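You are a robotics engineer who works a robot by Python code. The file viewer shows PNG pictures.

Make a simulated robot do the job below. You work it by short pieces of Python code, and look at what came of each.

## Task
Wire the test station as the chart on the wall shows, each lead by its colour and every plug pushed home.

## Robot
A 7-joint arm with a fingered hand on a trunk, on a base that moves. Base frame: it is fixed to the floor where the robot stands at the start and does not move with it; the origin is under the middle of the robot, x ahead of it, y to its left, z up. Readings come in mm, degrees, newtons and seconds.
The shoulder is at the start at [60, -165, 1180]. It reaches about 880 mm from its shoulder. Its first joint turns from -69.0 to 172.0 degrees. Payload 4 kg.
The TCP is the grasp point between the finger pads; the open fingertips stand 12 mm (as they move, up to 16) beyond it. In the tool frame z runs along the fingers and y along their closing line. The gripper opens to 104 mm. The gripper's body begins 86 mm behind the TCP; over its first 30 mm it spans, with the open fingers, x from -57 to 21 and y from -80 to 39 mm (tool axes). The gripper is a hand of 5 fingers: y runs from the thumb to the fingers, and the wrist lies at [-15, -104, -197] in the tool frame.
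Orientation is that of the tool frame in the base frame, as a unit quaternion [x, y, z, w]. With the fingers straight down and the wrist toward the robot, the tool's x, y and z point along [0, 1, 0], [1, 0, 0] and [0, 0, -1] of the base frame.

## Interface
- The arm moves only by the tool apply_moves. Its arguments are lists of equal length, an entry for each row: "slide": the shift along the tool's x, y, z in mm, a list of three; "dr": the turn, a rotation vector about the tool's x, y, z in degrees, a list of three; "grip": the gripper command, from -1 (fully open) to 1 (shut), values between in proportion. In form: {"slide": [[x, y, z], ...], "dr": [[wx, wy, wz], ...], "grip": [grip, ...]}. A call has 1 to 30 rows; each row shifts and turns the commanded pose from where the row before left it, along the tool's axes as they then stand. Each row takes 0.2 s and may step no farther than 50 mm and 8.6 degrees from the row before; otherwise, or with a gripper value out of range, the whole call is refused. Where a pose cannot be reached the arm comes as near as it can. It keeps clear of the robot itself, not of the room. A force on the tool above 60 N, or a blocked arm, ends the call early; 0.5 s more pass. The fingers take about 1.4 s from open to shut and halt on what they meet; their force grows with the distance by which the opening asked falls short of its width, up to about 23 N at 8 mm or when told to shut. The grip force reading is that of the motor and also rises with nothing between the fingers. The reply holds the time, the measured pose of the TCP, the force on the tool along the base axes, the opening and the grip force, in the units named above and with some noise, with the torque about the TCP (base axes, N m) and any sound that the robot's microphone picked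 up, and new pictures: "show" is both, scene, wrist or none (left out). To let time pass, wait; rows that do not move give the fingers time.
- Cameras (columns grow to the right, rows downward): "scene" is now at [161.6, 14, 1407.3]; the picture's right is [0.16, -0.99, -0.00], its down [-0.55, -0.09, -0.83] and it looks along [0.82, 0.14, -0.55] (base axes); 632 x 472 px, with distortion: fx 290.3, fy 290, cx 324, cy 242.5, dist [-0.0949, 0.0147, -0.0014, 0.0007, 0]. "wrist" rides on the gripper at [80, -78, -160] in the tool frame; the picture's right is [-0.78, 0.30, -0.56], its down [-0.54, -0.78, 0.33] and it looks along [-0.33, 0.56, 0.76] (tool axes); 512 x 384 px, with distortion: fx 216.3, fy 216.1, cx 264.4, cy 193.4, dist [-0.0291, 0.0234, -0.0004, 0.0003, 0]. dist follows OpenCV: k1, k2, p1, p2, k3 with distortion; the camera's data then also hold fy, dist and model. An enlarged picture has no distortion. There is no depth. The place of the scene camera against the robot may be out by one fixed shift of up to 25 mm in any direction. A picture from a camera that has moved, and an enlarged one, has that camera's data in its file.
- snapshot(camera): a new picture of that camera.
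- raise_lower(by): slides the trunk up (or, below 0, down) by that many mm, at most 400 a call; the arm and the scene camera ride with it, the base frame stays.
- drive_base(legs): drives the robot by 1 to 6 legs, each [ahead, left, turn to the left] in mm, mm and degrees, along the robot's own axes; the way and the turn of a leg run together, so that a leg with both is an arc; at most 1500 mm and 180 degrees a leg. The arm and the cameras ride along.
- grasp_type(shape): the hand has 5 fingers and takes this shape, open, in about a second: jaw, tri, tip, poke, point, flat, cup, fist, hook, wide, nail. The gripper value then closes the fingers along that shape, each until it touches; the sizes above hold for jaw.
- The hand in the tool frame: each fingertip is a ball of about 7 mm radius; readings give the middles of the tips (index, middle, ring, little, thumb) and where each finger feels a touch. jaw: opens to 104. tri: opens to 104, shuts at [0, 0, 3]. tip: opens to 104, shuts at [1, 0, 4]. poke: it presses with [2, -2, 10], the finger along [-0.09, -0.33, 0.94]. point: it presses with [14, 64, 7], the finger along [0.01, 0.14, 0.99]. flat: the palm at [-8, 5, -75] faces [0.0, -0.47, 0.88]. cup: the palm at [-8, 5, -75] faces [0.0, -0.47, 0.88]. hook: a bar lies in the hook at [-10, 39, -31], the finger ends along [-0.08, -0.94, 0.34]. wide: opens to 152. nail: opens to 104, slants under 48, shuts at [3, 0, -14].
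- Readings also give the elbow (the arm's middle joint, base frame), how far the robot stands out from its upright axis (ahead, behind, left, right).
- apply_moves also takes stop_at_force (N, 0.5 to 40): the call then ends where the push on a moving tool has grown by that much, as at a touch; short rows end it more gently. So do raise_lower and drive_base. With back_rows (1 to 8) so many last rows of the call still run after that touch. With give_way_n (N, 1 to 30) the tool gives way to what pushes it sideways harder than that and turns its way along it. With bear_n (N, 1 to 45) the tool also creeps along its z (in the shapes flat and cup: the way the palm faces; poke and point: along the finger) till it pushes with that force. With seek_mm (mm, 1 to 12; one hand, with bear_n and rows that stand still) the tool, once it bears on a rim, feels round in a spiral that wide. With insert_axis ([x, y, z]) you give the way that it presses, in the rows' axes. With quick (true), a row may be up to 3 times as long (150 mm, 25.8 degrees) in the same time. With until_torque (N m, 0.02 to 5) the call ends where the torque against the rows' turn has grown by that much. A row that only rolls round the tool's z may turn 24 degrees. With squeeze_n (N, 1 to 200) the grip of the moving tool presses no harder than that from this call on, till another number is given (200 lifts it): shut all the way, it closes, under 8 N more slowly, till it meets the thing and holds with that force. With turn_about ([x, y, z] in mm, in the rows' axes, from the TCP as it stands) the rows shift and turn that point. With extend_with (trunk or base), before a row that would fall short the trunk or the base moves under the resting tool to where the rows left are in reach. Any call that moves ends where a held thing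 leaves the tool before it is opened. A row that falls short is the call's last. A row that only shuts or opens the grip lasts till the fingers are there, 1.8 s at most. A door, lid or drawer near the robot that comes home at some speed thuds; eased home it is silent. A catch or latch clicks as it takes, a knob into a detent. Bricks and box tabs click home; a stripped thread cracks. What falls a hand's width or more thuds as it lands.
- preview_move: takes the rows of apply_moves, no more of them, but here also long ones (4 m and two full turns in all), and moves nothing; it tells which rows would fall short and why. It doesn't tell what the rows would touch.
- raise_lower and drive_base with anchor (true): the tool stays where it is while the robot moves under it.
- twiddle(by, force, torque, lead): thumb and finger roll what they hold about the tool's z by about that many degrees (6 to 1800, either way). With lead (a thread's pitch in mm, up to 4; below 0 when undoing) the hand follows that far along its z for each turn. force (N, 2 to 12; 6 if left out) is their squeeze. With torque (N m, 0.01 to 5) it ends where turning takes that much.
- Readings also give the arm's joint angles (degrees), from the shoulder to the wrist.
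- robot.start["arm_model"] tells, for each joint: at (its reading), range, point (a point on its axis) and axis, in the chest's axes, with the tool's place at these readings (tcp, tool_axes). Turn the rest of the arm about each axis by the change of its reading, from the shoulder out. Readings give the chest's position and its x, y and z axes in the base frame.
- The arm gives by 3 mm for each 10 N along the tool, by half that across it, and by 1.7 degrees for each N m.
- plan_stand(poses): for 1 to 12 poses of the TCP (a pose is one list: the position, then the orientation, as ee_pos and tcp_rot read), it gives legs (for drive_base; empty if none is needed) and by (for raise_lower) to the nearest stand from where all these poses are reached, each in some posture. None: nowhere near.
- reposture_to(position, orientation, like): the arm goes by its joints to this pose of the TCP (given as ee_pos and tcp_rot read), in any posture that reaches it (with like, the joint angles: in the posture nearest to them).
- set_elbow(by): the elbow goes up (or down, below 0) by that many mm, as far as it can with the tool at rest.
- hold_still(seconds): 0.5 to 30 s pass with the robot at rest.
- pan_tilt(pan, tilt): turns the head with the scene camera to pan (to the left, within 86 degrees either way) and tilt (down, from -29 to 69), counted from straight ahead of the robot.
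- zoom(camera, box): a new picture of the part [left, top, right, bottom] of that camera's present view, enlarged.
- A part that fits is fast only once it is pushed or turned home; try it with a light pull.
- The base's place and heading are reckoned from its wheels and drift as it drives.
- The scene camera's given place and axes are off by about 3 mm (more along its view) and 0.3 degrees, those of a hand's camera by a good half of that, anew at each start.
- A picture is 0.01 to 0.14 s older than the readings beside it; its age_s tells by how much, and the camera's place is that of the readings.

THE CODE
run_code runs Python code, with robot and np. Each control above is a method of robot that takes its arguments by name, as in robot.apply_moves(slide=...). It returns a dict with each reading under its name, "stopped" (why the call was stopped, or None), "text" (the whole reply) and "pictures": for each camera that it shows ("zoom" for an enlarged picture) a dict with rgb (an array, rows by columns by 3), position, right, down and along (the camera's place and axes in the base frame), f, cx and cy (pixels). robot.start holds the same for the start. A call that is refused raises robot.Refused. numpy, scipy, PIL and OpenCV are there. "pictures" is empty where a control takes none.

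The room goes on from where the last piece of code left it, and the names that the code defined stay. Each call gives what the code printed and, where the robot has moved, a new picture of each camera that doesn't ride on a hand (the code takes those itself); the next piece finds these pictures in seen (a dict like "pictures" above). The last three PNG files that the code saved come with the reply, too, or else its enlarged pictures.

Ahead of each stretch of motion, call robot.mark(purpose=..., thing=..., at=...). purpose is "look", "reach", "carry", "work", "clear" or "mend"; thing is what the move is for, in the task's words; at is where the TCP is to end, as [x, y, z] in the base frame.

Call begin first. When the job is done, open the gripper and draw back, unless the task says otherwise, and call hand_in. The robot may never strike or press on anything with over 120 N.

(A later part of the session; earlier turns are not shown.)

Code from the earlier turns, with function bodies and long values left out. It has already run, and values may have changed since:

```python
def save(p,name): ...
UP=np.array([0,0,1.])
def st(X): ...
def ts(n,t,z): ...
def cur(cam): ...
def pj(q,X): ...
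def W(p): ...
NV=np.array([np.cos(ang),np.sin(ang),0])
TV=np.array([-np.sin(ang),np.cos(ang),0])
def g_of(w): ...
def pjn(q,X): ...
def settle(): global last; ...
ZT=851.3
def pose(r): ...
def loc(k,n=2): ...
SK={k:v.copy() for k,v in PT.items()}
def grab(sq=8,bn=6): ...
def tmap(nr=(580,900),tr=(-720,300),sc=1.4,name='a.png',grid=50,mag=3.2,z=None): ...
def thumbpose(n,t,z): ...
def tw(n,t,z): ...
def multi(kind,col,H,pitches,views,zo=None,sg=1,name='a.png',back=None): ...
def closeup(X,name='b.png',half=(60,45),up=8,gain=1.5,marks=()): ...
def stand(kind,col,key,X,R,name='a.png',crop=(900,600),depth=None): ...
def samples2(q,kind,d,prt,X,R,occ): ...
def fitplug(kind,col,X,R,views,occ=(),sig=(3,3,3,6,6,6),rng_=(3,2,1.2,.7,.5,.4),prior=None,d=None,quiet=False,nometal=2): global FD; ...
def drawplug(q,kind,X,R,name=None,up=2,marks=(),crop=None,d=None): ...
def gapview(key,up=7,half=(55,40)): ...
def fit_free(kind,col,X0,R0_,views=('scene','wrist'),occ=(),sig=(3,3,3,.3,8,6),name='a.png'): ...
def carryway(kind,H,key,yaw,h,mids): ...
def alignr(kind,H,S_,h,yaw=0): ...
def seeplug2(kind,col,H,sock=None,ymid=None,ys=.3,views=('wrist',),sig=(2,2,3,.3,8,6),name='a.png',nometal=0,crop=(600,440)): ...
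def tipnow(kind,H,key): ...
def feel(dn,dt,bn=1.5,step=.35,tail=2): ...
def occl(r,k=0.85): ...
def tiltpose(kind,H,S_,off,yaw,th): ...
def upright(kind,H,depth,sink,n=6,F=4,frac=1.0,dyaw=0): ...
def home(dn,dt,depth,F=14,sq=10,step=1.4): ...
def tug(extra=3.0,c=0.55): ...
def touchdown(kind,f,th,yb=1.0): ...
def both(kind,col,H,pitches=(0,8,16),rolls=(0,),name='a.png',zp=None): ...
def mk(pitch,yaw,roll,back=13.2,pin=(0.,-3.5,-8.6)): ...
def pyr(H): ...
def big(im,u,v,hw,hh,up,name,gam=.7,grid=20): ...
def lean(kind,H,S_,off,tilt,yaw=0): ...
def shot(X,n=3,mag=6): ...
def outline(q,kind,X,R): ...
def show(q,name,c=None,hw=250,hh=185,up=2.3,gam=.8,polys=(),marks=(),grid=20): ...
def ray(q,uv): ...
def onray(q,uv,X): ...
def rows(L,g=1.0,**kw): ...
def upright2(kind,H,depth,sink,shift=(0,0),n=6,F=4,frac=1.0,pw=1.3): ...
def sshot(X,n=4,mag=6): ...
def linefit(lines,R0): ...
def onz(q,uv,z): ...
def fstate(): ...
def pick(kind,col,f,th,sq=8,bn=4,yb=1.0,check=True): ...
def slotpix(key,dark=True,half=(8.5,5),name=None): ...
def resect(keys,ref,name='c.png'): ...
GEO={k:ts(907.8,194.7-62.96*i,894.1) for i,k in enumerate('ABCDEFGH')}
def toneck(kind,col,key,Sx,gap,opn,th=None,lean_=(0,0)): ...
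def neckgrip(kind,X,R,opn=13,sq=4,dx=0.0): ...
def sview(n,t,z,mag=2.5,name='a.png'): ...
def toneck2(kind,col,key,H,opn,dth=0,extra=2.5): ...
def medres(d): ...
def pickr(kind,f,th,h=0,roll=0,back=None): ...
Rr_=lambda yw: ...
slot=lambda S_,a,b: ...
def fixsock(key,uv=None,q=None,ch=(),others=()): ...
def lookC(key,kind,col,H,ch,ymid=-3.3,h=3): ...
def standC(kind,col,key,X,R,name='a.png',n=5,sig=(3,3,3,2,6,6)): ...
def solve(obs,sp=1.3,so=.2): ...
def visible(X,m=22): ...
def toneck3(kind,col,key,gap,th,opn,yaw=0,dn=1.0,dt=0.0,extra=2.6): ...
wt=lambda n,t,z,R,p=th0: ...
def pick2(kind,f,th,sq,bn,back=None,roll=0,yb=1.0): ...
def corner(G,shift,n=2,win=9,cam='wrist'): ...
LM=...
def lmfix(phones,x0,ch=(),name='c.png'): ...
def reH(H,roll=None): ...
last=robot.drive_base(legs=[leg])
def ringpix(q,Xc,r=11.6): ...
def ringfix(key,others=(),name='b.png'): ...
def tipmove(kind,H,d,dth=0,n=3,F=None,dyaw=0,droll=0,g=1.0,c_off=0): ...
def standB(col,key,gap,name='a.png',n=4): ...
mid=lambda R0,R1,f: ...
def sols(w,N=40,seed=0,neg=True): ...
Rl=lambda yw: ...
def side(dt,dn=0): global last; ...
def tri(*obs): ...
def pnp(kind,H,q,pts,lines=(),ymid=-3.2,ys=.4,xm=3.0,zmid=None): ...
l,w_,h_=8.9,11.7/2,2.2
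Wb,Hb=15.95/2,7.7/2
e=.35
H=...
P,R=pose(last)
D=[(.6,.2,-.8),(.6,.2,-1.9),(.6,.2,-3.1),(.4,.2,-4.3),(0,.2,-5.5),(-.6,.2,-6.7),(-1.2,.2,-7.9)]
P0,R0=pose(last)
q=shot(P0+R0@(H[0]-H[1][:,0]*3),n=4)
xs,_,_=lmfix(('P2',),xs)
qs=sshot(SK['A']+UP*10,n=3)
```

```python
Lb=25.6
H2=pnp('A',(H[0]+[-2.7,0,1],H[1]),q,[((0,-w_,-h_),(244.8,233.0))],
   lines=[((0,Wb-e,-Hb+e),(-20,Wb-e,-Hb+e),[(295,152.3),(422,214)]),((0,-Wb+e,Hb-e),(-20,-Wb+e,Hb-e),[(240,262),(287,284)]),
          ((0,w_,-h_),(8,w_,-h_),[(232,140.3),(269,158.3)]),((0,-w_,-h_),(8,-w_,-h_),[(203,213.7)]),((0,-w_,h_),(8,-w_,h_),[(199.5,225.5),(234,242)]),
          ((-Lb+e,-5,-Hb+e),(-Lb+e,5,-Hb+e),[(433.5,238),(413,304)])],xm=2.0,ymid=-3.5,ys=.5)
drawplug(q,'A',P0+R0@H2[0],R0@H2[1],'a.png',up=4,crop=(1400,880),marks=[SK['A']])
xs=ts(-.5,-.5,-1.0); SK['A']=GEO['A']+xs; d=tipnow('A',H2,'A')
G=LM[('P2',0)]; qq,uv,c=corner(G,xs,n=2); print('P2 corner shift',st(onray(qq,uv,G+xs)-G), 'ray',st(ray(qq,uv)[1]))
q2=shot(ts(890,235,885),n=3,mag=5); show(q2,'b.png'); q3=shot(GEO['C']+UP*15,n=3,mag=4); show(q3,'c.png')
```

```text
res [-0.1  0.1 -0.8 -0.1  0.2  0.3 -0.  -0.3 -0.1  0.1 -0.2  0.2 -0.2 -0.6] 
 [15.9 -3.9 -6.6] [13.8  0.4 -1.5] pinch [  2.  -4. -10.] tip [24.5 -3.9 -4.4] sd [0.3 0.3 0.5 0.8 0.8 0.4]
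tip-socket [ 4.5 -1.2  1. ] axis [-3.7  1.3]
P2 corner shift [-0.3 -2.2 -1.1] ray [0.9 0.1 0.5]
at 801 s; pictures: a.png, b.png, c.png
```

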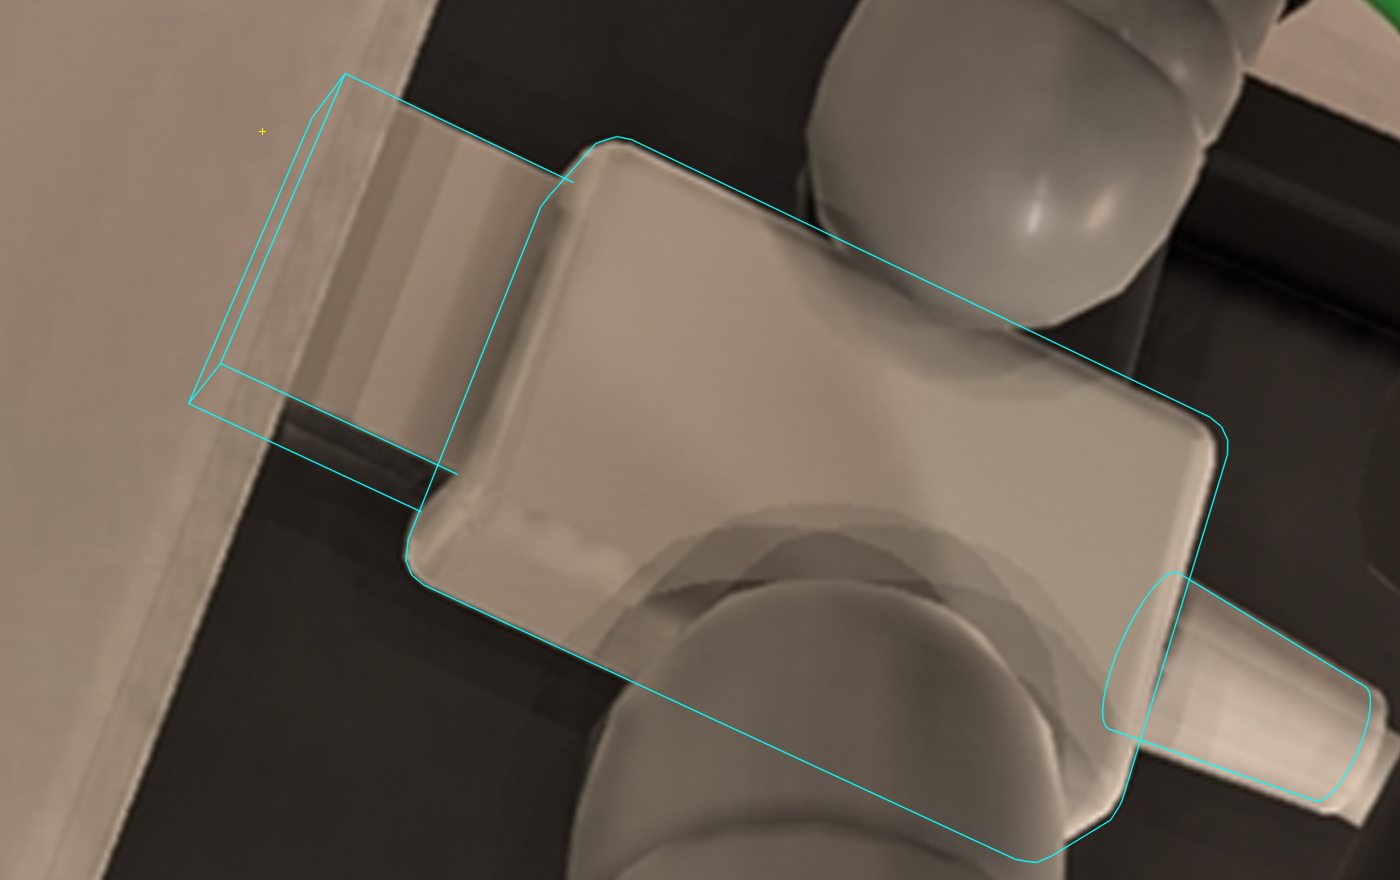

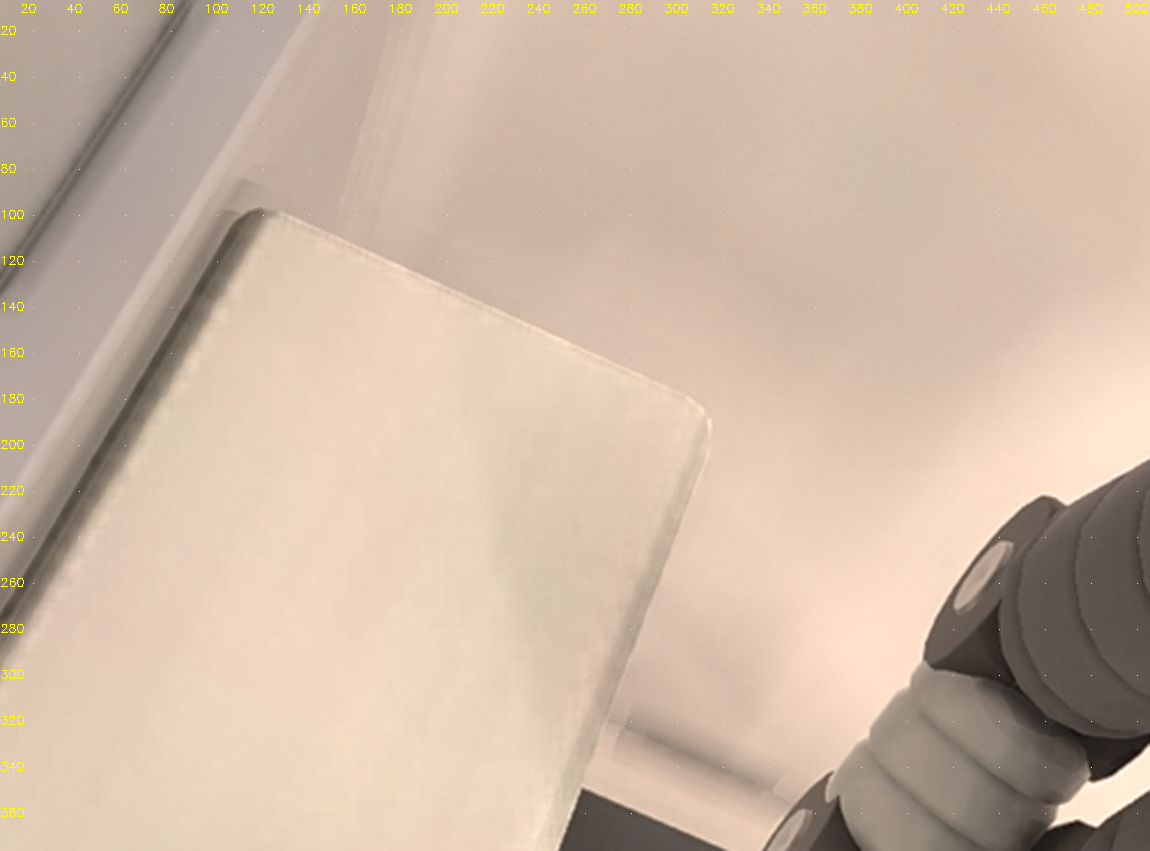

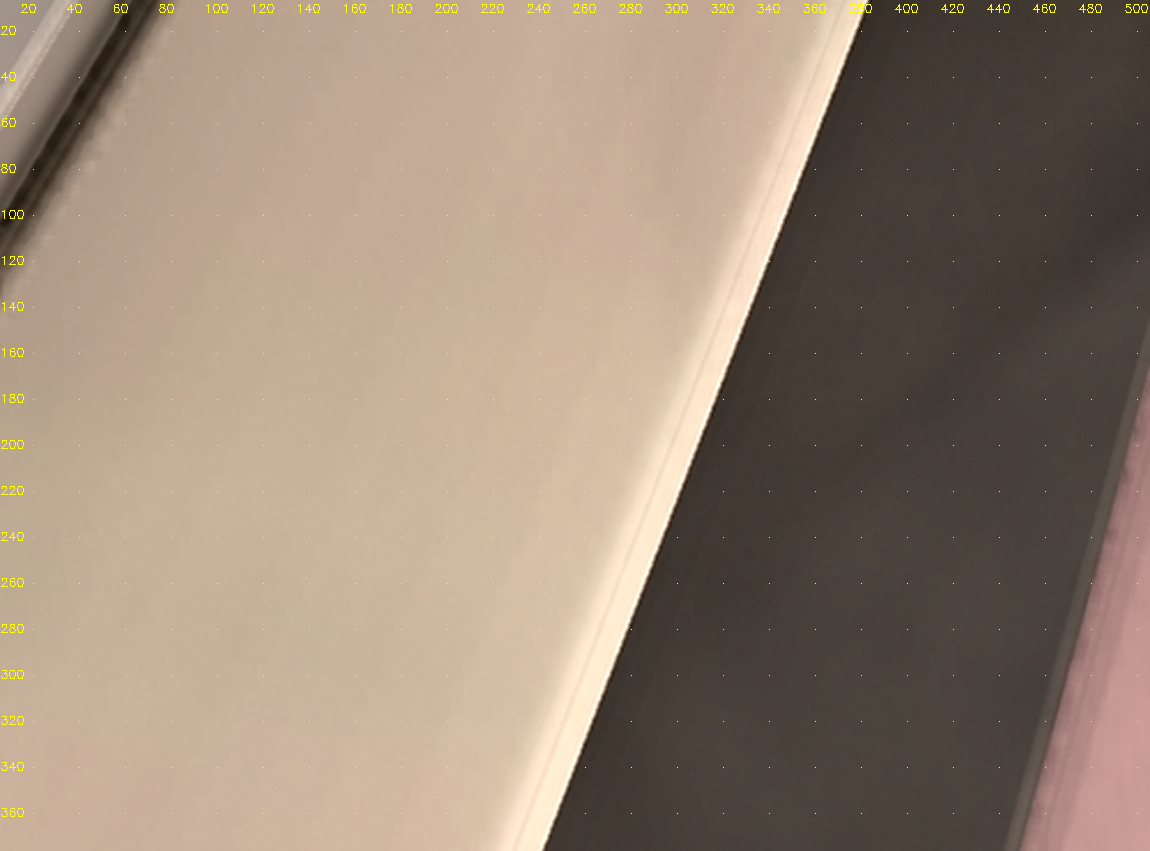

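```python
H=H2
robot.mark(purpose='mend',thing='white plug into CHARGER A',at=(SK['A']+UP*24+NV*16).tolist())
tipmove('A',H,[(0,0,1.6),(-1.4,0,2.0),(-2.9,0,2.0),(-3.6,0,2.0)],dth=8); settle(); fstate()
xs,_,_=lmfix(('P2',),xs,ch=('B','A')); SK['A']=GEO['A']+xs
P0,R0=pose(last); q=shot(P0+R0@(H[0]-H[1][:,0]*3),n=6)
drawplug(q,'A',P0+R0@H[0],R0@H[1],'a.png',up=4,crop=(1400,880),marks=[SK['A']]); d=tipnow('A',H,'A')
show(q,'b.png',c=(220,192),hw=150,hh=115,up=4,grid=10)
```

```text
t 802.0 tcp [926.3 196.4 915.6] F [-0.1  0.  -0.2] w 11.5 ff 3.0 q [60, 2, -87, 73, -8, -43, 5] stopped None
   | touch: [[2.2, 5.7, -9.9], -, -, -, [0.9, -9.9, -11.0]]
   | joints allow a turn about the tool's z of: [80.0, -90.0]
['mean force: [-0.05, -0.04, -0.12]'] touch [[1.9, 6.2, -9.6], [0.9, -10.1, -10.2]] tips [4.5, 11.9, -13.0] [3.3, -15.1, -15.5] w 11.5 ff 2.9
shift [ 0.1 -1.1 -0.5] {"('P2', 0)": 0.06, "('P2', 3)": 0.79, 'B': 0.23, 'A': 1.37}
tip-socket [0.  0.5 1.8] axis [-11.6   0.9]
at 802 s; pictures: scene, c.png, a.png, b.png
```

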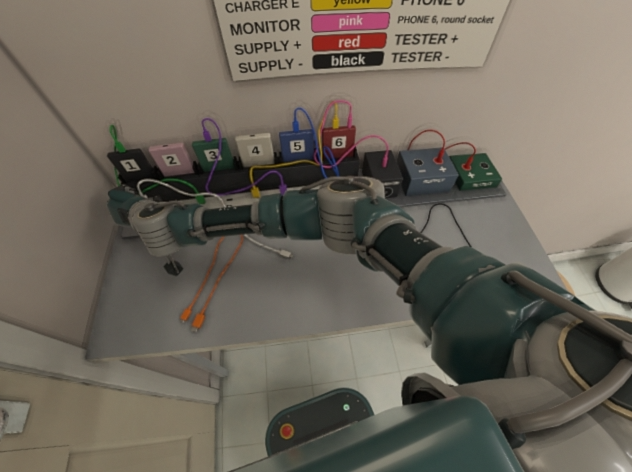

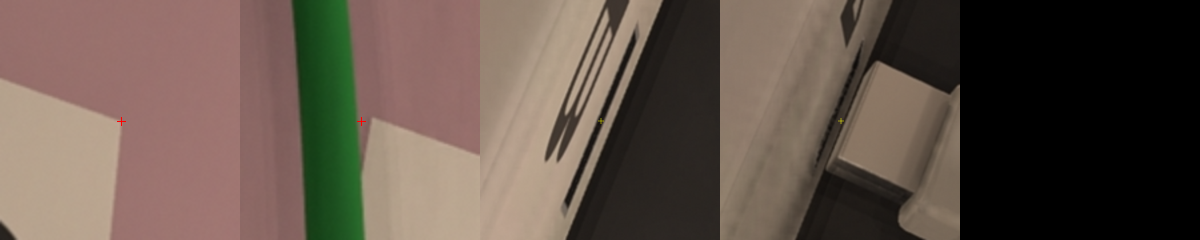

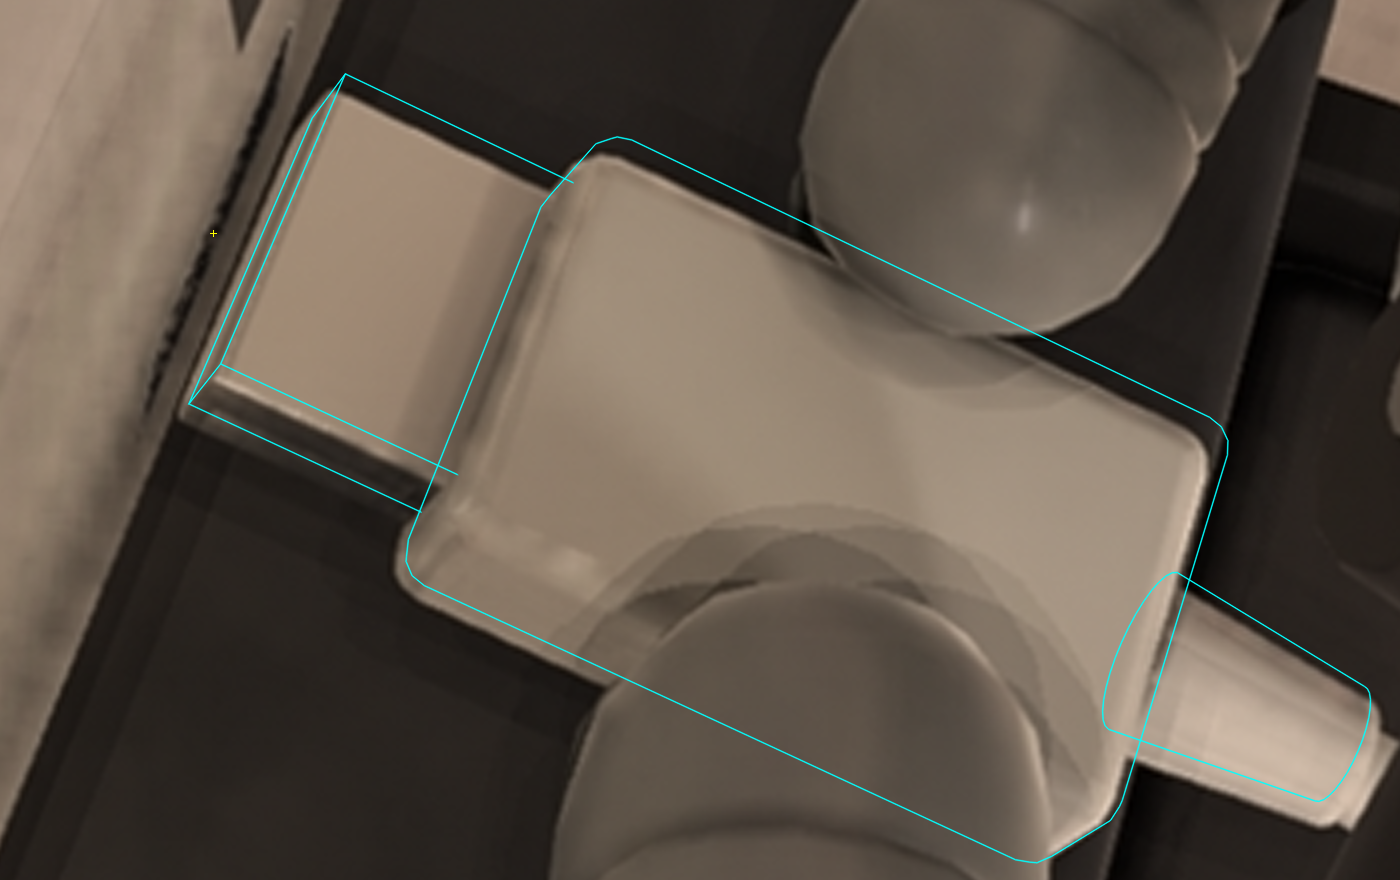

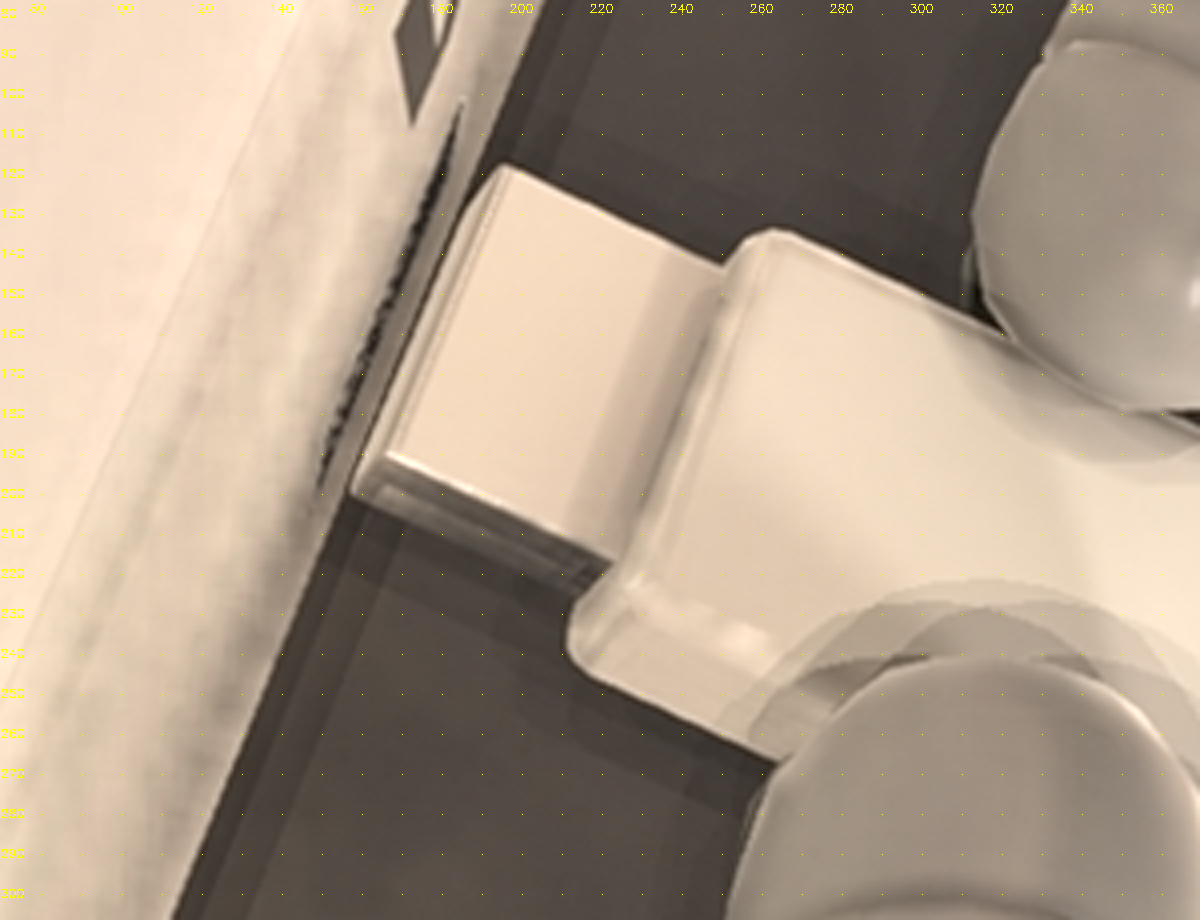

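```python
H=pnp('A',H,q,[((l,w_,-h_),(195.3,117.3)),((l,-w_,-h_),(165.3,189.5)),((l,-w_,h_),(156.3,200)),((l,w_,h_),(185.7,128.5)),((0,-w_,-h_),(224.5,217.5))],
   lines=[((0,Wb-e,-Hb+e),(-20,Wb-e,-Hb+e),[(274,136.5),(318,158.5)]),((0,-Wb+e,Hb-e),(-20,-Wb+e,Hb-e),[(220,247.5),(262,266.5)])],xm=2,ymid=-3.6,ys=.5)
mid_=np.array([(185.5+147.5)/2+.3,(100.5+203)/2+.8]); SK['A']=onray(q,mid_,SK['A']); print('slot shift',st(SK['A']-GEO['A']))
d=tipnow('A',H,'A')
qs=sshot(SK['A']+ts(0,-25,15),n=6); Xp,Rp=P0+R0@H[0],R0@H[1]
xsA=SK['A']-GEO['A']
cs=[Xp+Rp@np.array([-Lb,a*(Wb-.4),b*(Hb-.4)]) for a,b in [(1,1),(1,-1),(-1,-1),(-1,1)]]
sl=[GEO['B']+xsA+ts(a*2.6,b*6.4,0) for a,b in [(1,1),(1,-1),(-1,-1),(-1,1)]]
show(qs,'a.png',hw=150,hh=100,up=4.2,grid=10,polys=[pjn(qs,np.array(cs)),pjn(qs,np.array(sl))],marks=[Xp-Rp[:,0]*(Lb+8)])
print('px per mm n',pj(qs,Xp+NV)-pj(qs,Xp),'t',pj(qs,Xp+TV)-pj(qs,Xp))
```

```text
res [-0.2 -0.2  0.1  0.2  0.   0.   0.1 -0.1  0.1 -0.2 -0.9 -0.1  0.5  0.2 -1. ] 
 [16.2 -4.6 -6.4] [12.3 -0.4 -0.1] pinch [ 2.  -4.5 -9.5] tip [24.9 -4.6 -4.5] sd [0.2 0.3 0.5 0.6 0.7 0.3]
slot shift [ 0.1 -0.9 -0.4]
tip-socket [-0.1 -0.4  1.5] axis [-13.1   0. ]
px per mm n [ 0.5 -1.9] t [-2.5  0.3]
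at 802 s; pictures: a.png
```

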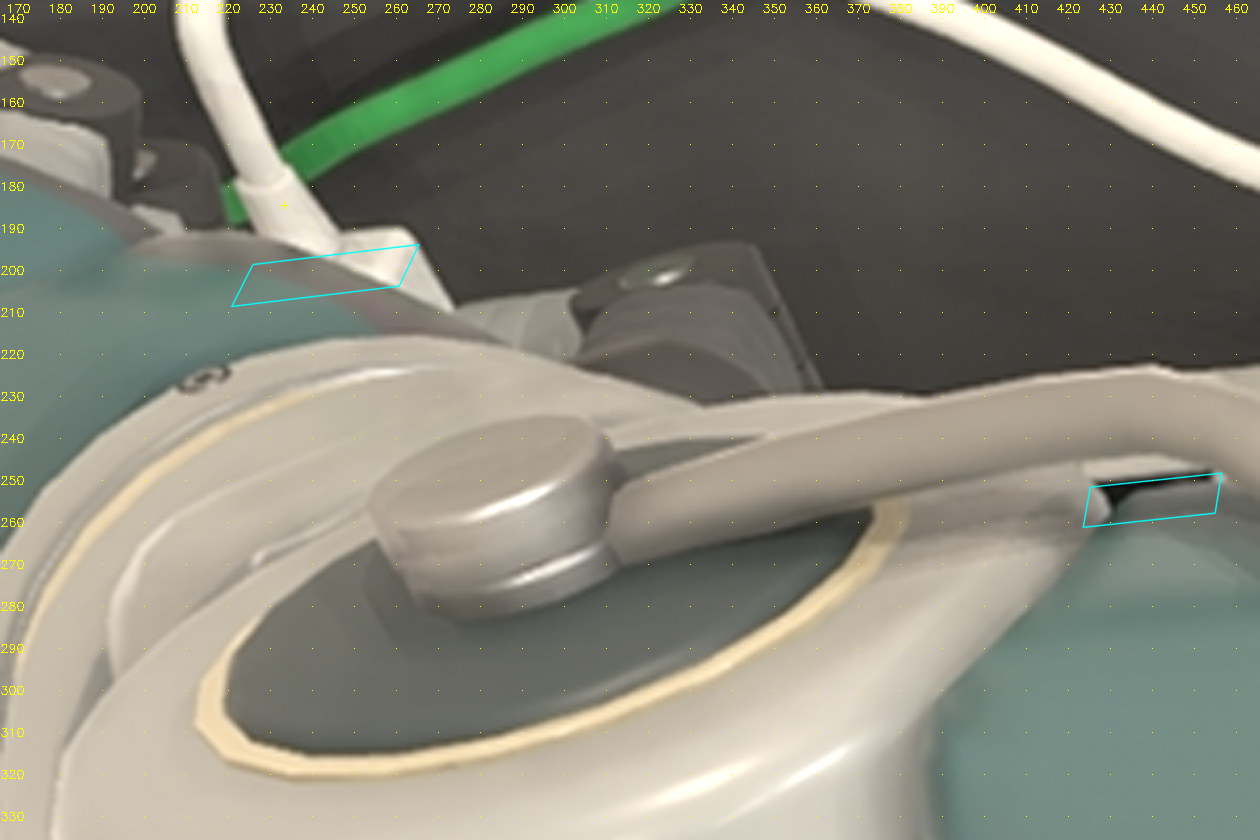

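```python
camT=R0.T@(np.array(q['position'])-P0); rayT=(H[0]-camT)/np.linalg.norm(H[0]-camT); H=(H[0]+rayT*2.3,H[1]); d=tipnow('A',H,'A')
robot.mark(purpose='work',thing='white plug into CHARGER A',at=(SK['A']+UP*14+NV*14).tolist())
a0,b0=-d[0]-.2,-d[1]
tipmove('A',H,[(a0,b0,0),(a0,b0,-.9),(a0,b0,-1.8),(a0-.1,b0,-2.7),(a0-.3,b0,-3.6),(a0-.5,b0,-4.4)],F=1.8); settle(); fstate()
P0,R0=pose(last); q=shot(P0+R0@(H[0]-H[1][:,0]*3),n=4); d=tipnow('A',H,'A')
drawplug(q,'A',P0+R0@H[0],R0@H[1],'a.png',up=4,crop=(1400,880),marks=[SK['A']])
show(q,'b.png',c=(220,192),hw=150,hh=115,up=4,grid=10)
```

```text
tip-socket [1.9 0.6 1.4] axis [-13.1   0. ]
t 804.0 tcp [924.  195.9 911.9] F [0.2 0.4 1.3] w 11.5 ff 3.2 q [60, 2, -87, 73, -8, -43, 5] stopped None
   | touch: [[0.7, 5.3, -9.2], -, -, -, [0.2, -9.8, -8.0]]
   | joints allow a turn about the tool's z of: [80.0, -90.0]
['mean force: [0.8, -0.13, 1.11]'] touch [[1.2, 5.7, -8.4], [0.1, -10.3, -7.8]] tips [4.5, 11.9, -13.0] [3.3, -15.1, -15.5] w 11.5 ff 2.9
tip-socket [-0.7  0.3 -2.6] axis [-13.    0.1]
at 804 s; pictures: scene, a.png, b.png
```

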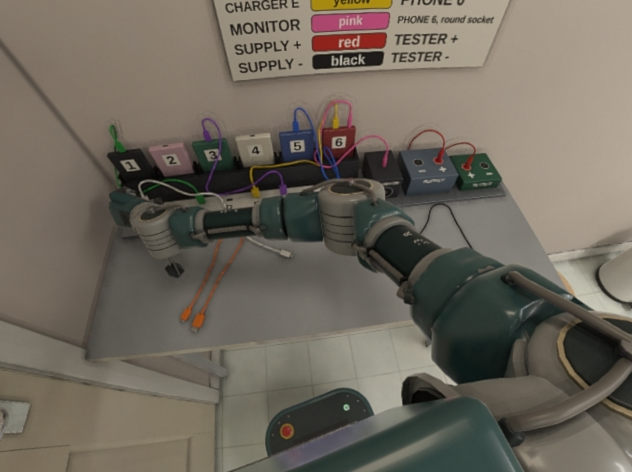

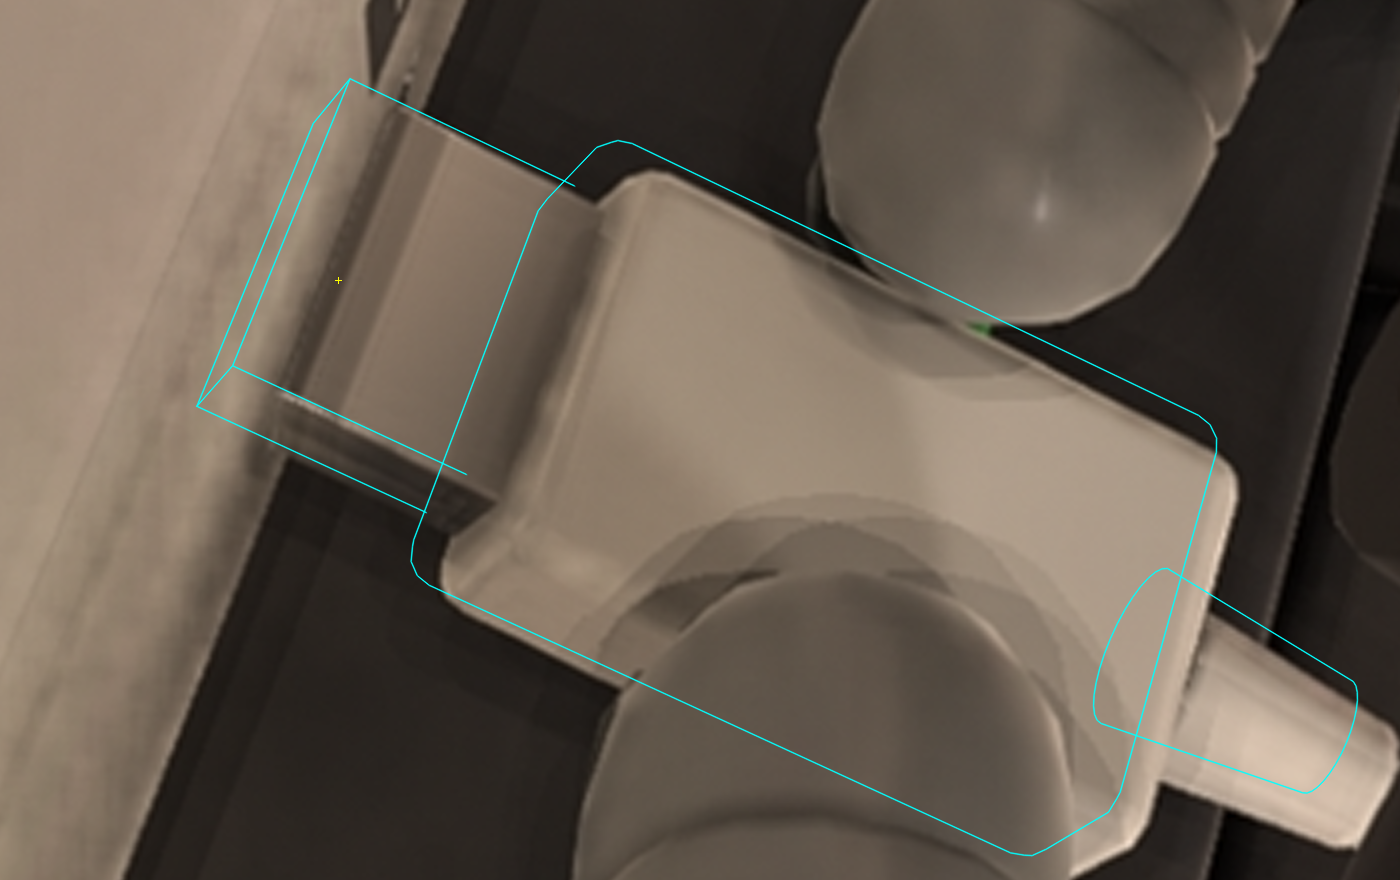

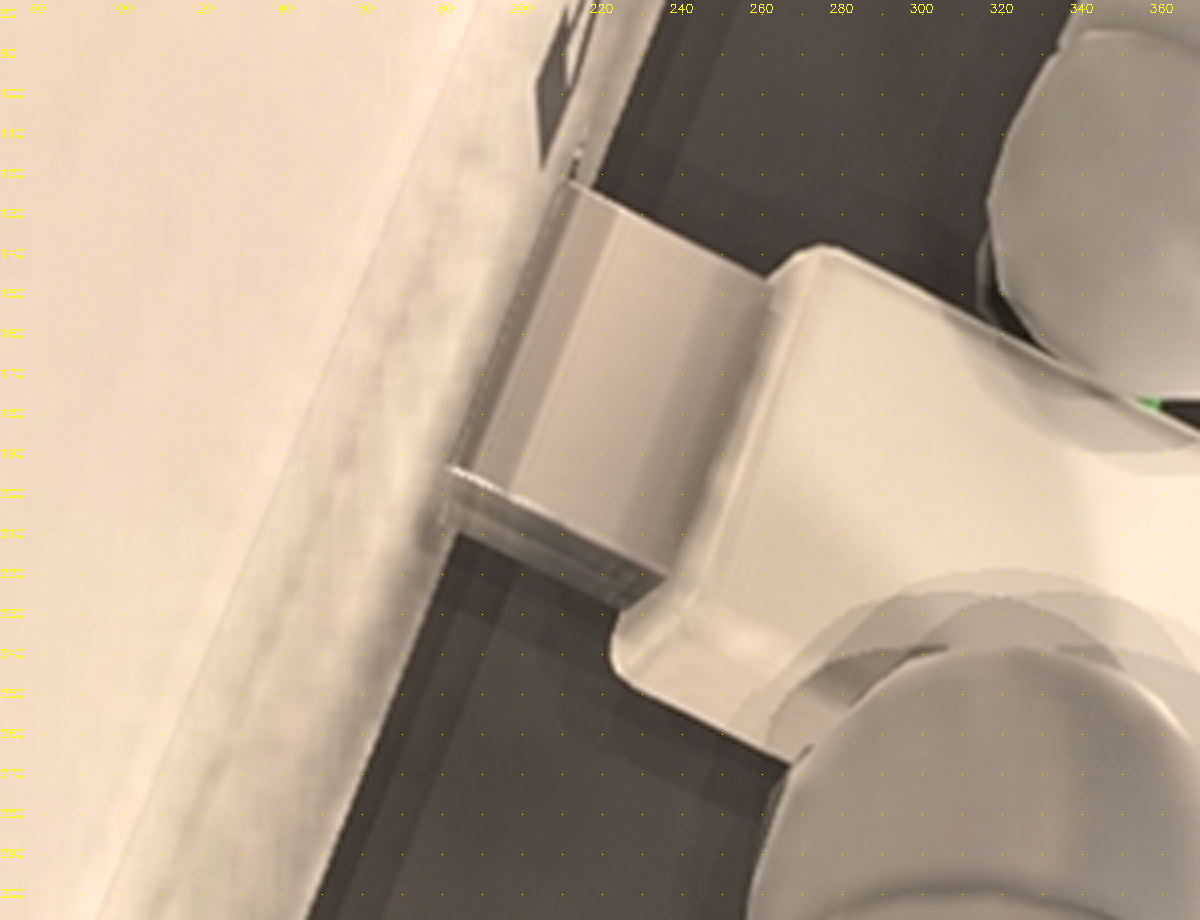

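```python
H=pnp('A',(H[0]+[-1.6,0,1],H[1]),q,[((0,-w_,-h_),(236.7,220.7))],
   lines=[((0,Wb-e,-Hb+e),(-20,Wb-e,-Hb+e),[(286,141),(368,184.5)]),((0,-Wb+e,Hb-e),(-20,-Wb+e,Hb-e),[(230,250),(266,267.5)]),
          ((0,w_,-h_),(8,w_,-h_),[(216,123.5),(260,146)]),((0,-w_,-h_),(8,-w_,-h_),[(184,194)]),((0,-w_,h_),(8,-w_,h_),[(186,210.5),(222,228.5)])],xm=1.0,ymid=-3.5,ys=.1)
d=tipnow('A',H,'A')
tipmove('A',H,[(-.2,0,0),(-.4,0,0),(-.6,0,-.1),(-.8,0,-.3)],dth=-8.5,F=2,c_off=.8); settle(); fstate()
P0,R0=pose(last); q=shot(P0+R0@(H[0]-H[1][:,0]*3),n=4); d=tipnow('A',H,'A'); print('cam',st(q['position']))
drawplug(q,'A',P0+R0@H[0],R0@H[1],'a.png',up=4,crop=(1400,880),marks=[SK['A']])
show(q,'b.png',c=(290,205),hw=150,hh=115,up=4,grid=10)
```

```text
res [ 0.2 -0.5 -0.7 -0.4  0.3  0.7 -0.4 -0.1  0.5  0.4 -0.2 -0.2] 
 [15.9 -5.  -6.6] [-1.8 -5.5  1.8] pinch [ 1.  -3.5 -6.1] tip [24.8 -5.8 -6.9] sd [0.6 0.4 0.8 0.9 2.9 1.5]
tip-socket [-4.8 -2.  -1.4] axis [-25.8  -5.4]
t 805.8 tcp [921.5 196.1 914.1] F [-0.2  1.   0.7] w 11.5 ff 3.5 q [56, 2, -87, 73, -23, -44, 9] stopped None
   | touch: [[-1.1, 5.5, -8.1], -, -, -, [0.0, -9.8, -7.6]]
   | joints allow a turn about the tool's z of: [70.0, -90.0]
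['mean force: [-0.2, -0.3, 0.24]'] touch [[-1.3, 5.3, -7.8], [-0.2, -9.7, -8.6]] tips [2.7, 11.7, -13.7] [3.3, -15.1, -15.5] w 10.9 ff 3.3
tip-socket [-4.1 -1.9 -1.4] axis [-18.1  -5.3]
cam [749.3 109.8 882. ]
at 806 s; pictures: scene, a.png, b.png
```

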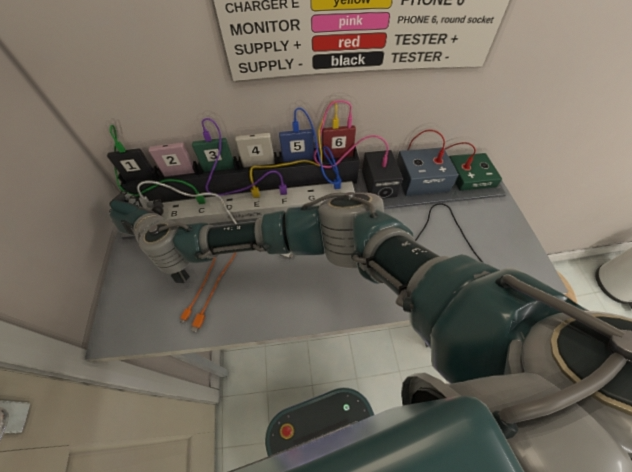

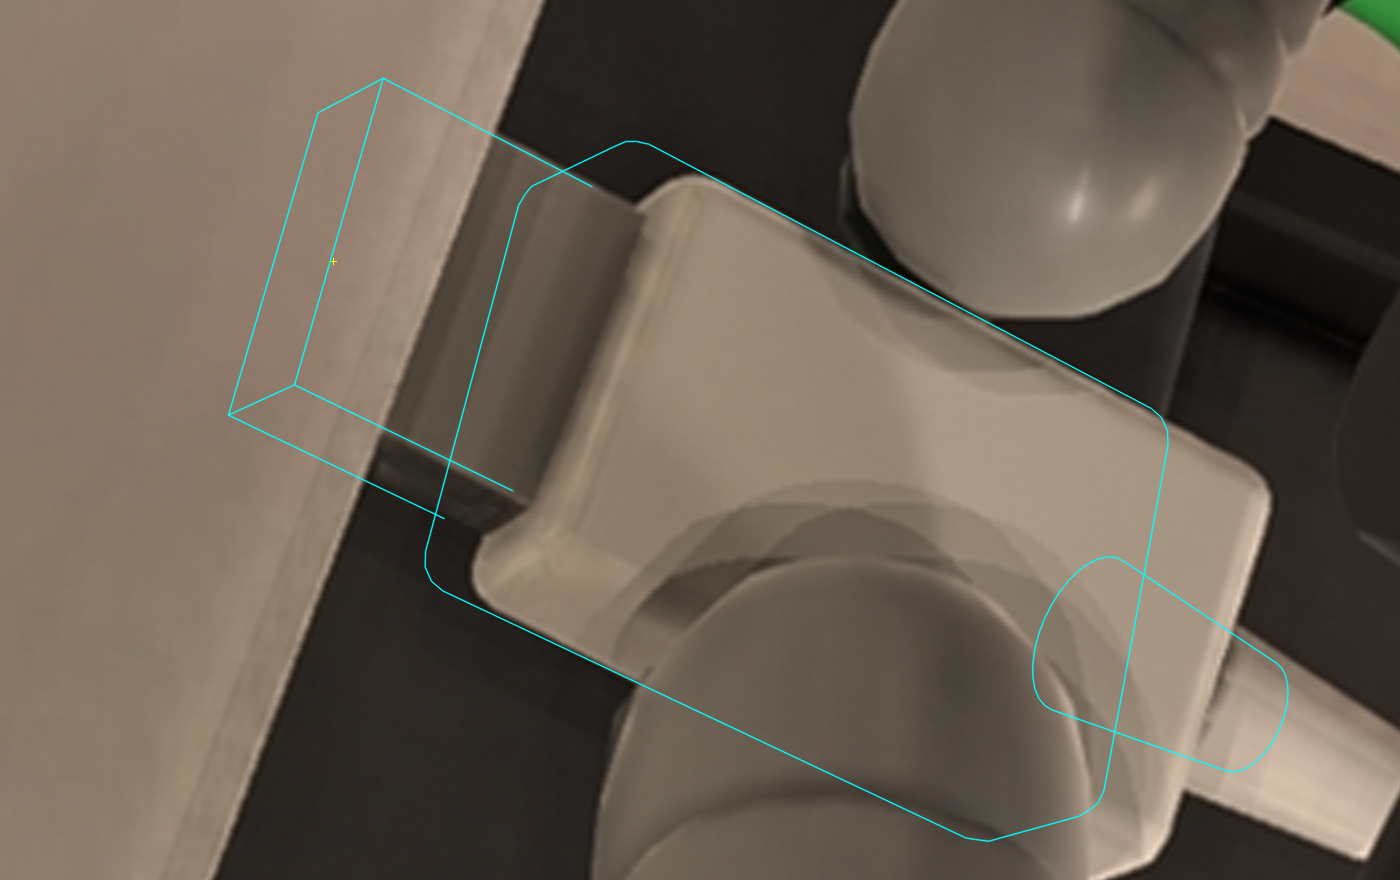

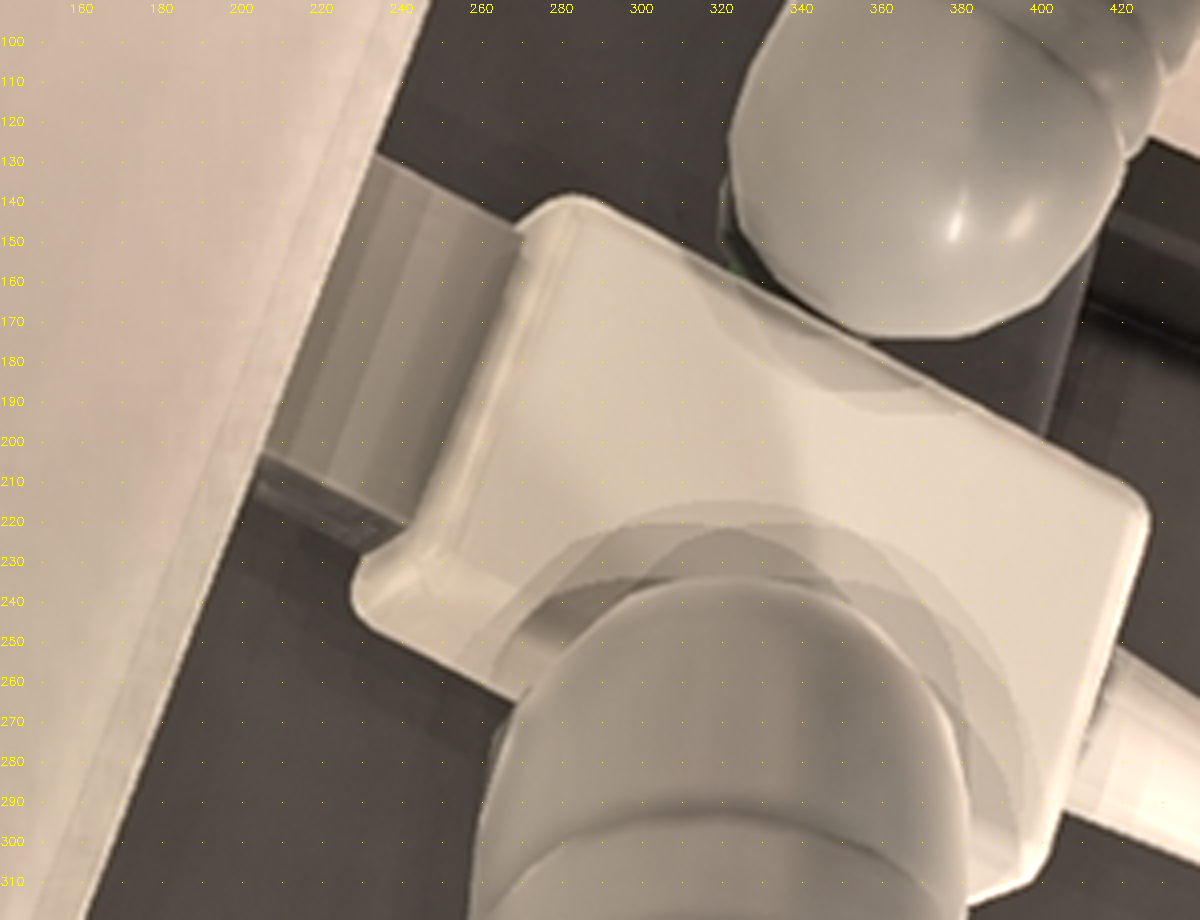

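```python
Hs=(np.array([13.5,-3.6,-4.5]),mk(12,0,0)[1])
H=pnp('A',Hs,q,[((0,-w_,-h_),(241.8,220.7))],
   lines=[((0,Wb-e,-Hb+e),(-20,Wb-e,-Hb+e),[(294,141),(418,208.5)]),((0,-Wb+e,Hb-e),(-20,-Wb+e,Hb-e),[(235,247.5),(267,264.3)]),
          ((0,w_,-h_),(8,w_,-h_),[(234,127.8),(267,145)]),((0,-w_,-h_),(8,-w_,-h_),[(206,202)]),((0,-w_,h_),(8,-w_,h_),[(203,214.5),(229,227.5)]),
          ((-Lb+e,-5,-Hb+e),(-Lb+e,5,-Hb+e),[(425.5,228),(404,296)]),((-1,-5,-Hb),(-1,5,-Hb),[(283.5,146),(247.5,228)])],xm=0,ymid=-3.5,ys=.15)
d=tipnow('A',H,'A'); drawplug(q,'A',P0+R0@H[0],R0@H[1],'a.png',up=4,crop=(1400,880),marks=[SK['A']])
qs=sshot(SK['A']+ts(0,-25,15),n=6); Xp,Rp=P0+R0@H[0],R0@H[1]
cs=[Xp+Rp@np.array([-Lb,a*(Wb-.4),b*(Hb-.4)]) for a,b in [(1,1),(1,-1),(-1,-1),(-1,1)]]
cu=[SK['A']+ts(b*(Hb-.4),a*(Wb-.4),8+Lb) for a,b in [(1,1),(1,-1),(-1,-1),(-1,1)]]
show(qs,'b.png',hw=150,hh=100,up=4.2,grid=10,polys=[pjn(qs,np.array(cs)),pjn(qs,np.array(sl)),pjn(qs,np.array(cu))],marks=[Xp-Rp[:,0]*(Lb+8)])
```

```text
res [-0.2 -0.4 -1.7  0.2  0.5  1.   0.6  0.8  0.  -1.  -0.7 -0.5  0.9  0.4 -1.1 -1.2] 
 [12.6 -3.4 -4. ] [11.8  1.8 -2.9] pinch [ 0.  -3.8 -6.7] tip [21.3 -3.1 -2.2] sd [0.2 0.2 0.3 0.7 0.6 0.3]
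tip-socket [1.3 1.  0.6] axis [-5.2  2.4]
at 806 s; pictures: a.png, b.png
```

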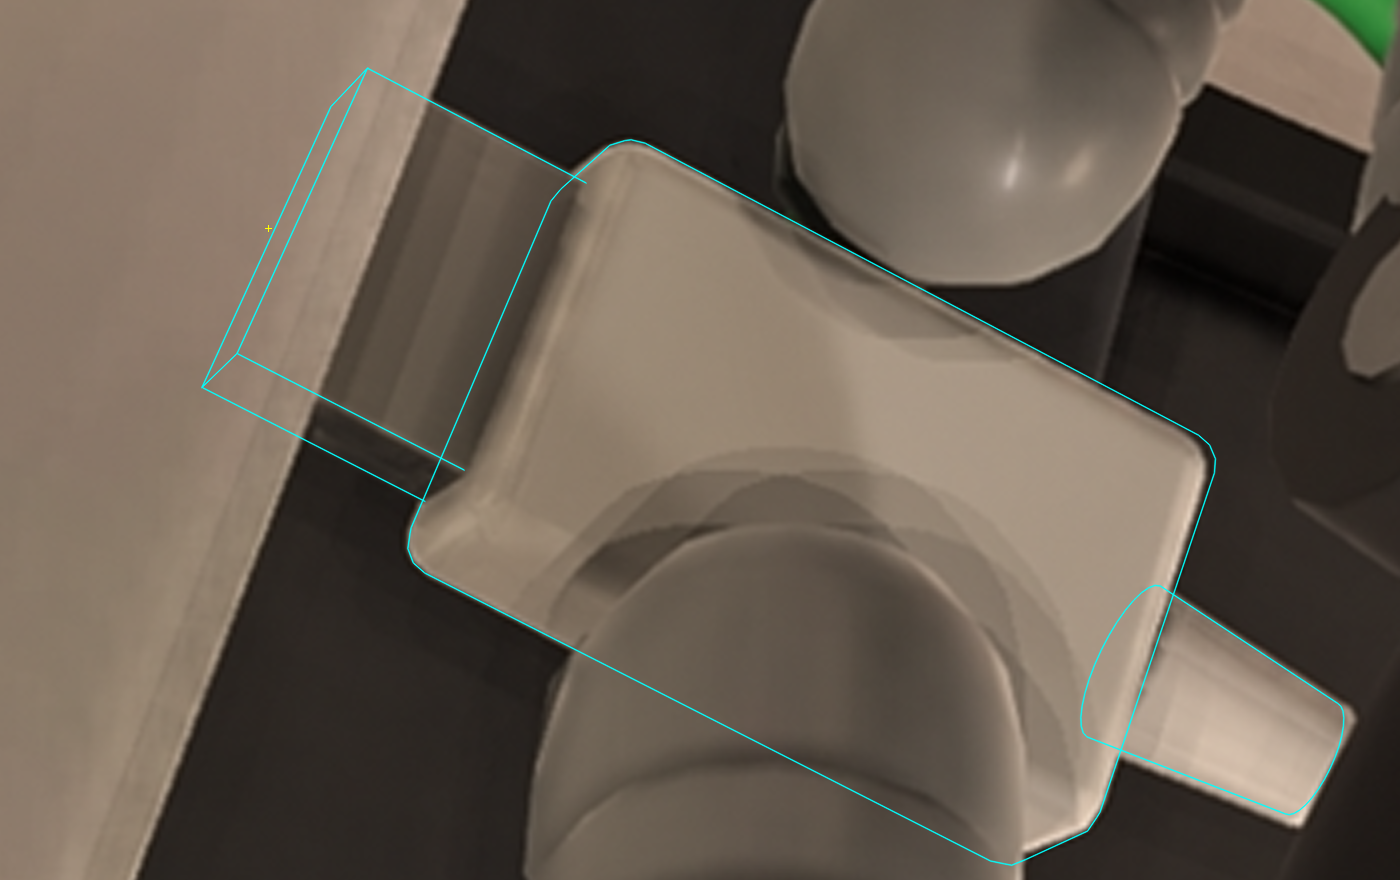

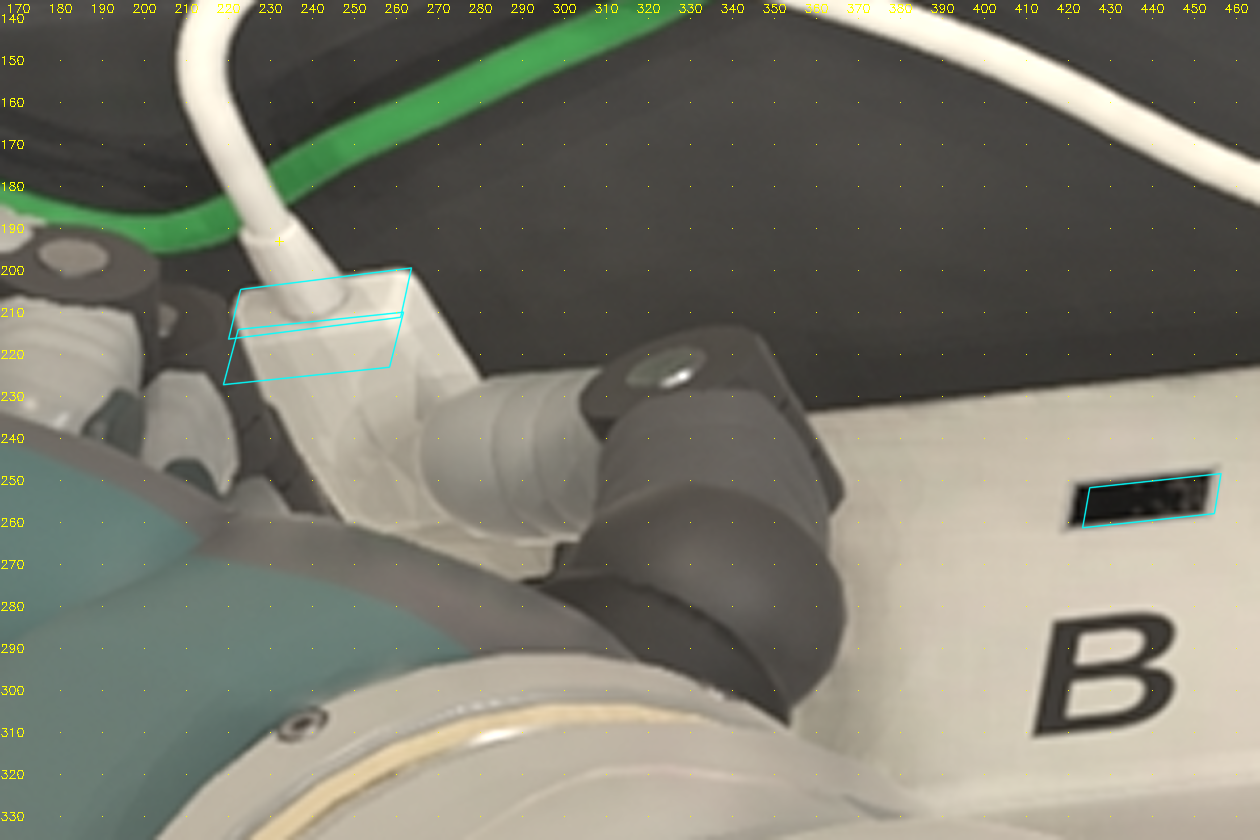

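```python
pw=W(cur('wrist')); cp=np.array(pw['position']); ax=[np.array(pw[k]) for k in ('right','down','along')]; print([st(a) for a in ax])
qs=sshot(cp,n=4)
def boxp(hx,hy,z0,z1): 
    f=lambda z:pjn(qs,np.array([cp+ax[0]*a*hx+ax[1]*b*hy+ax[2]*z for a,b in [(1,1),(1,-1),(-1,-1),(-1,1)]])); return [f(z0),f(z1)]
show(qs,'b.png',hw=150,hh=110,up=4,grid=10,polys=boxp(15,15,0,-24),marks=[cp,cp-UP*(cp[2]-ZT)])
```

```text
[array([-0.3,  0.3,  0.9]), array([ 0.5, -0.8,  0.4]), array([0.8, 0.6, 0.1])]
at 806 s; pictures: b.png
```

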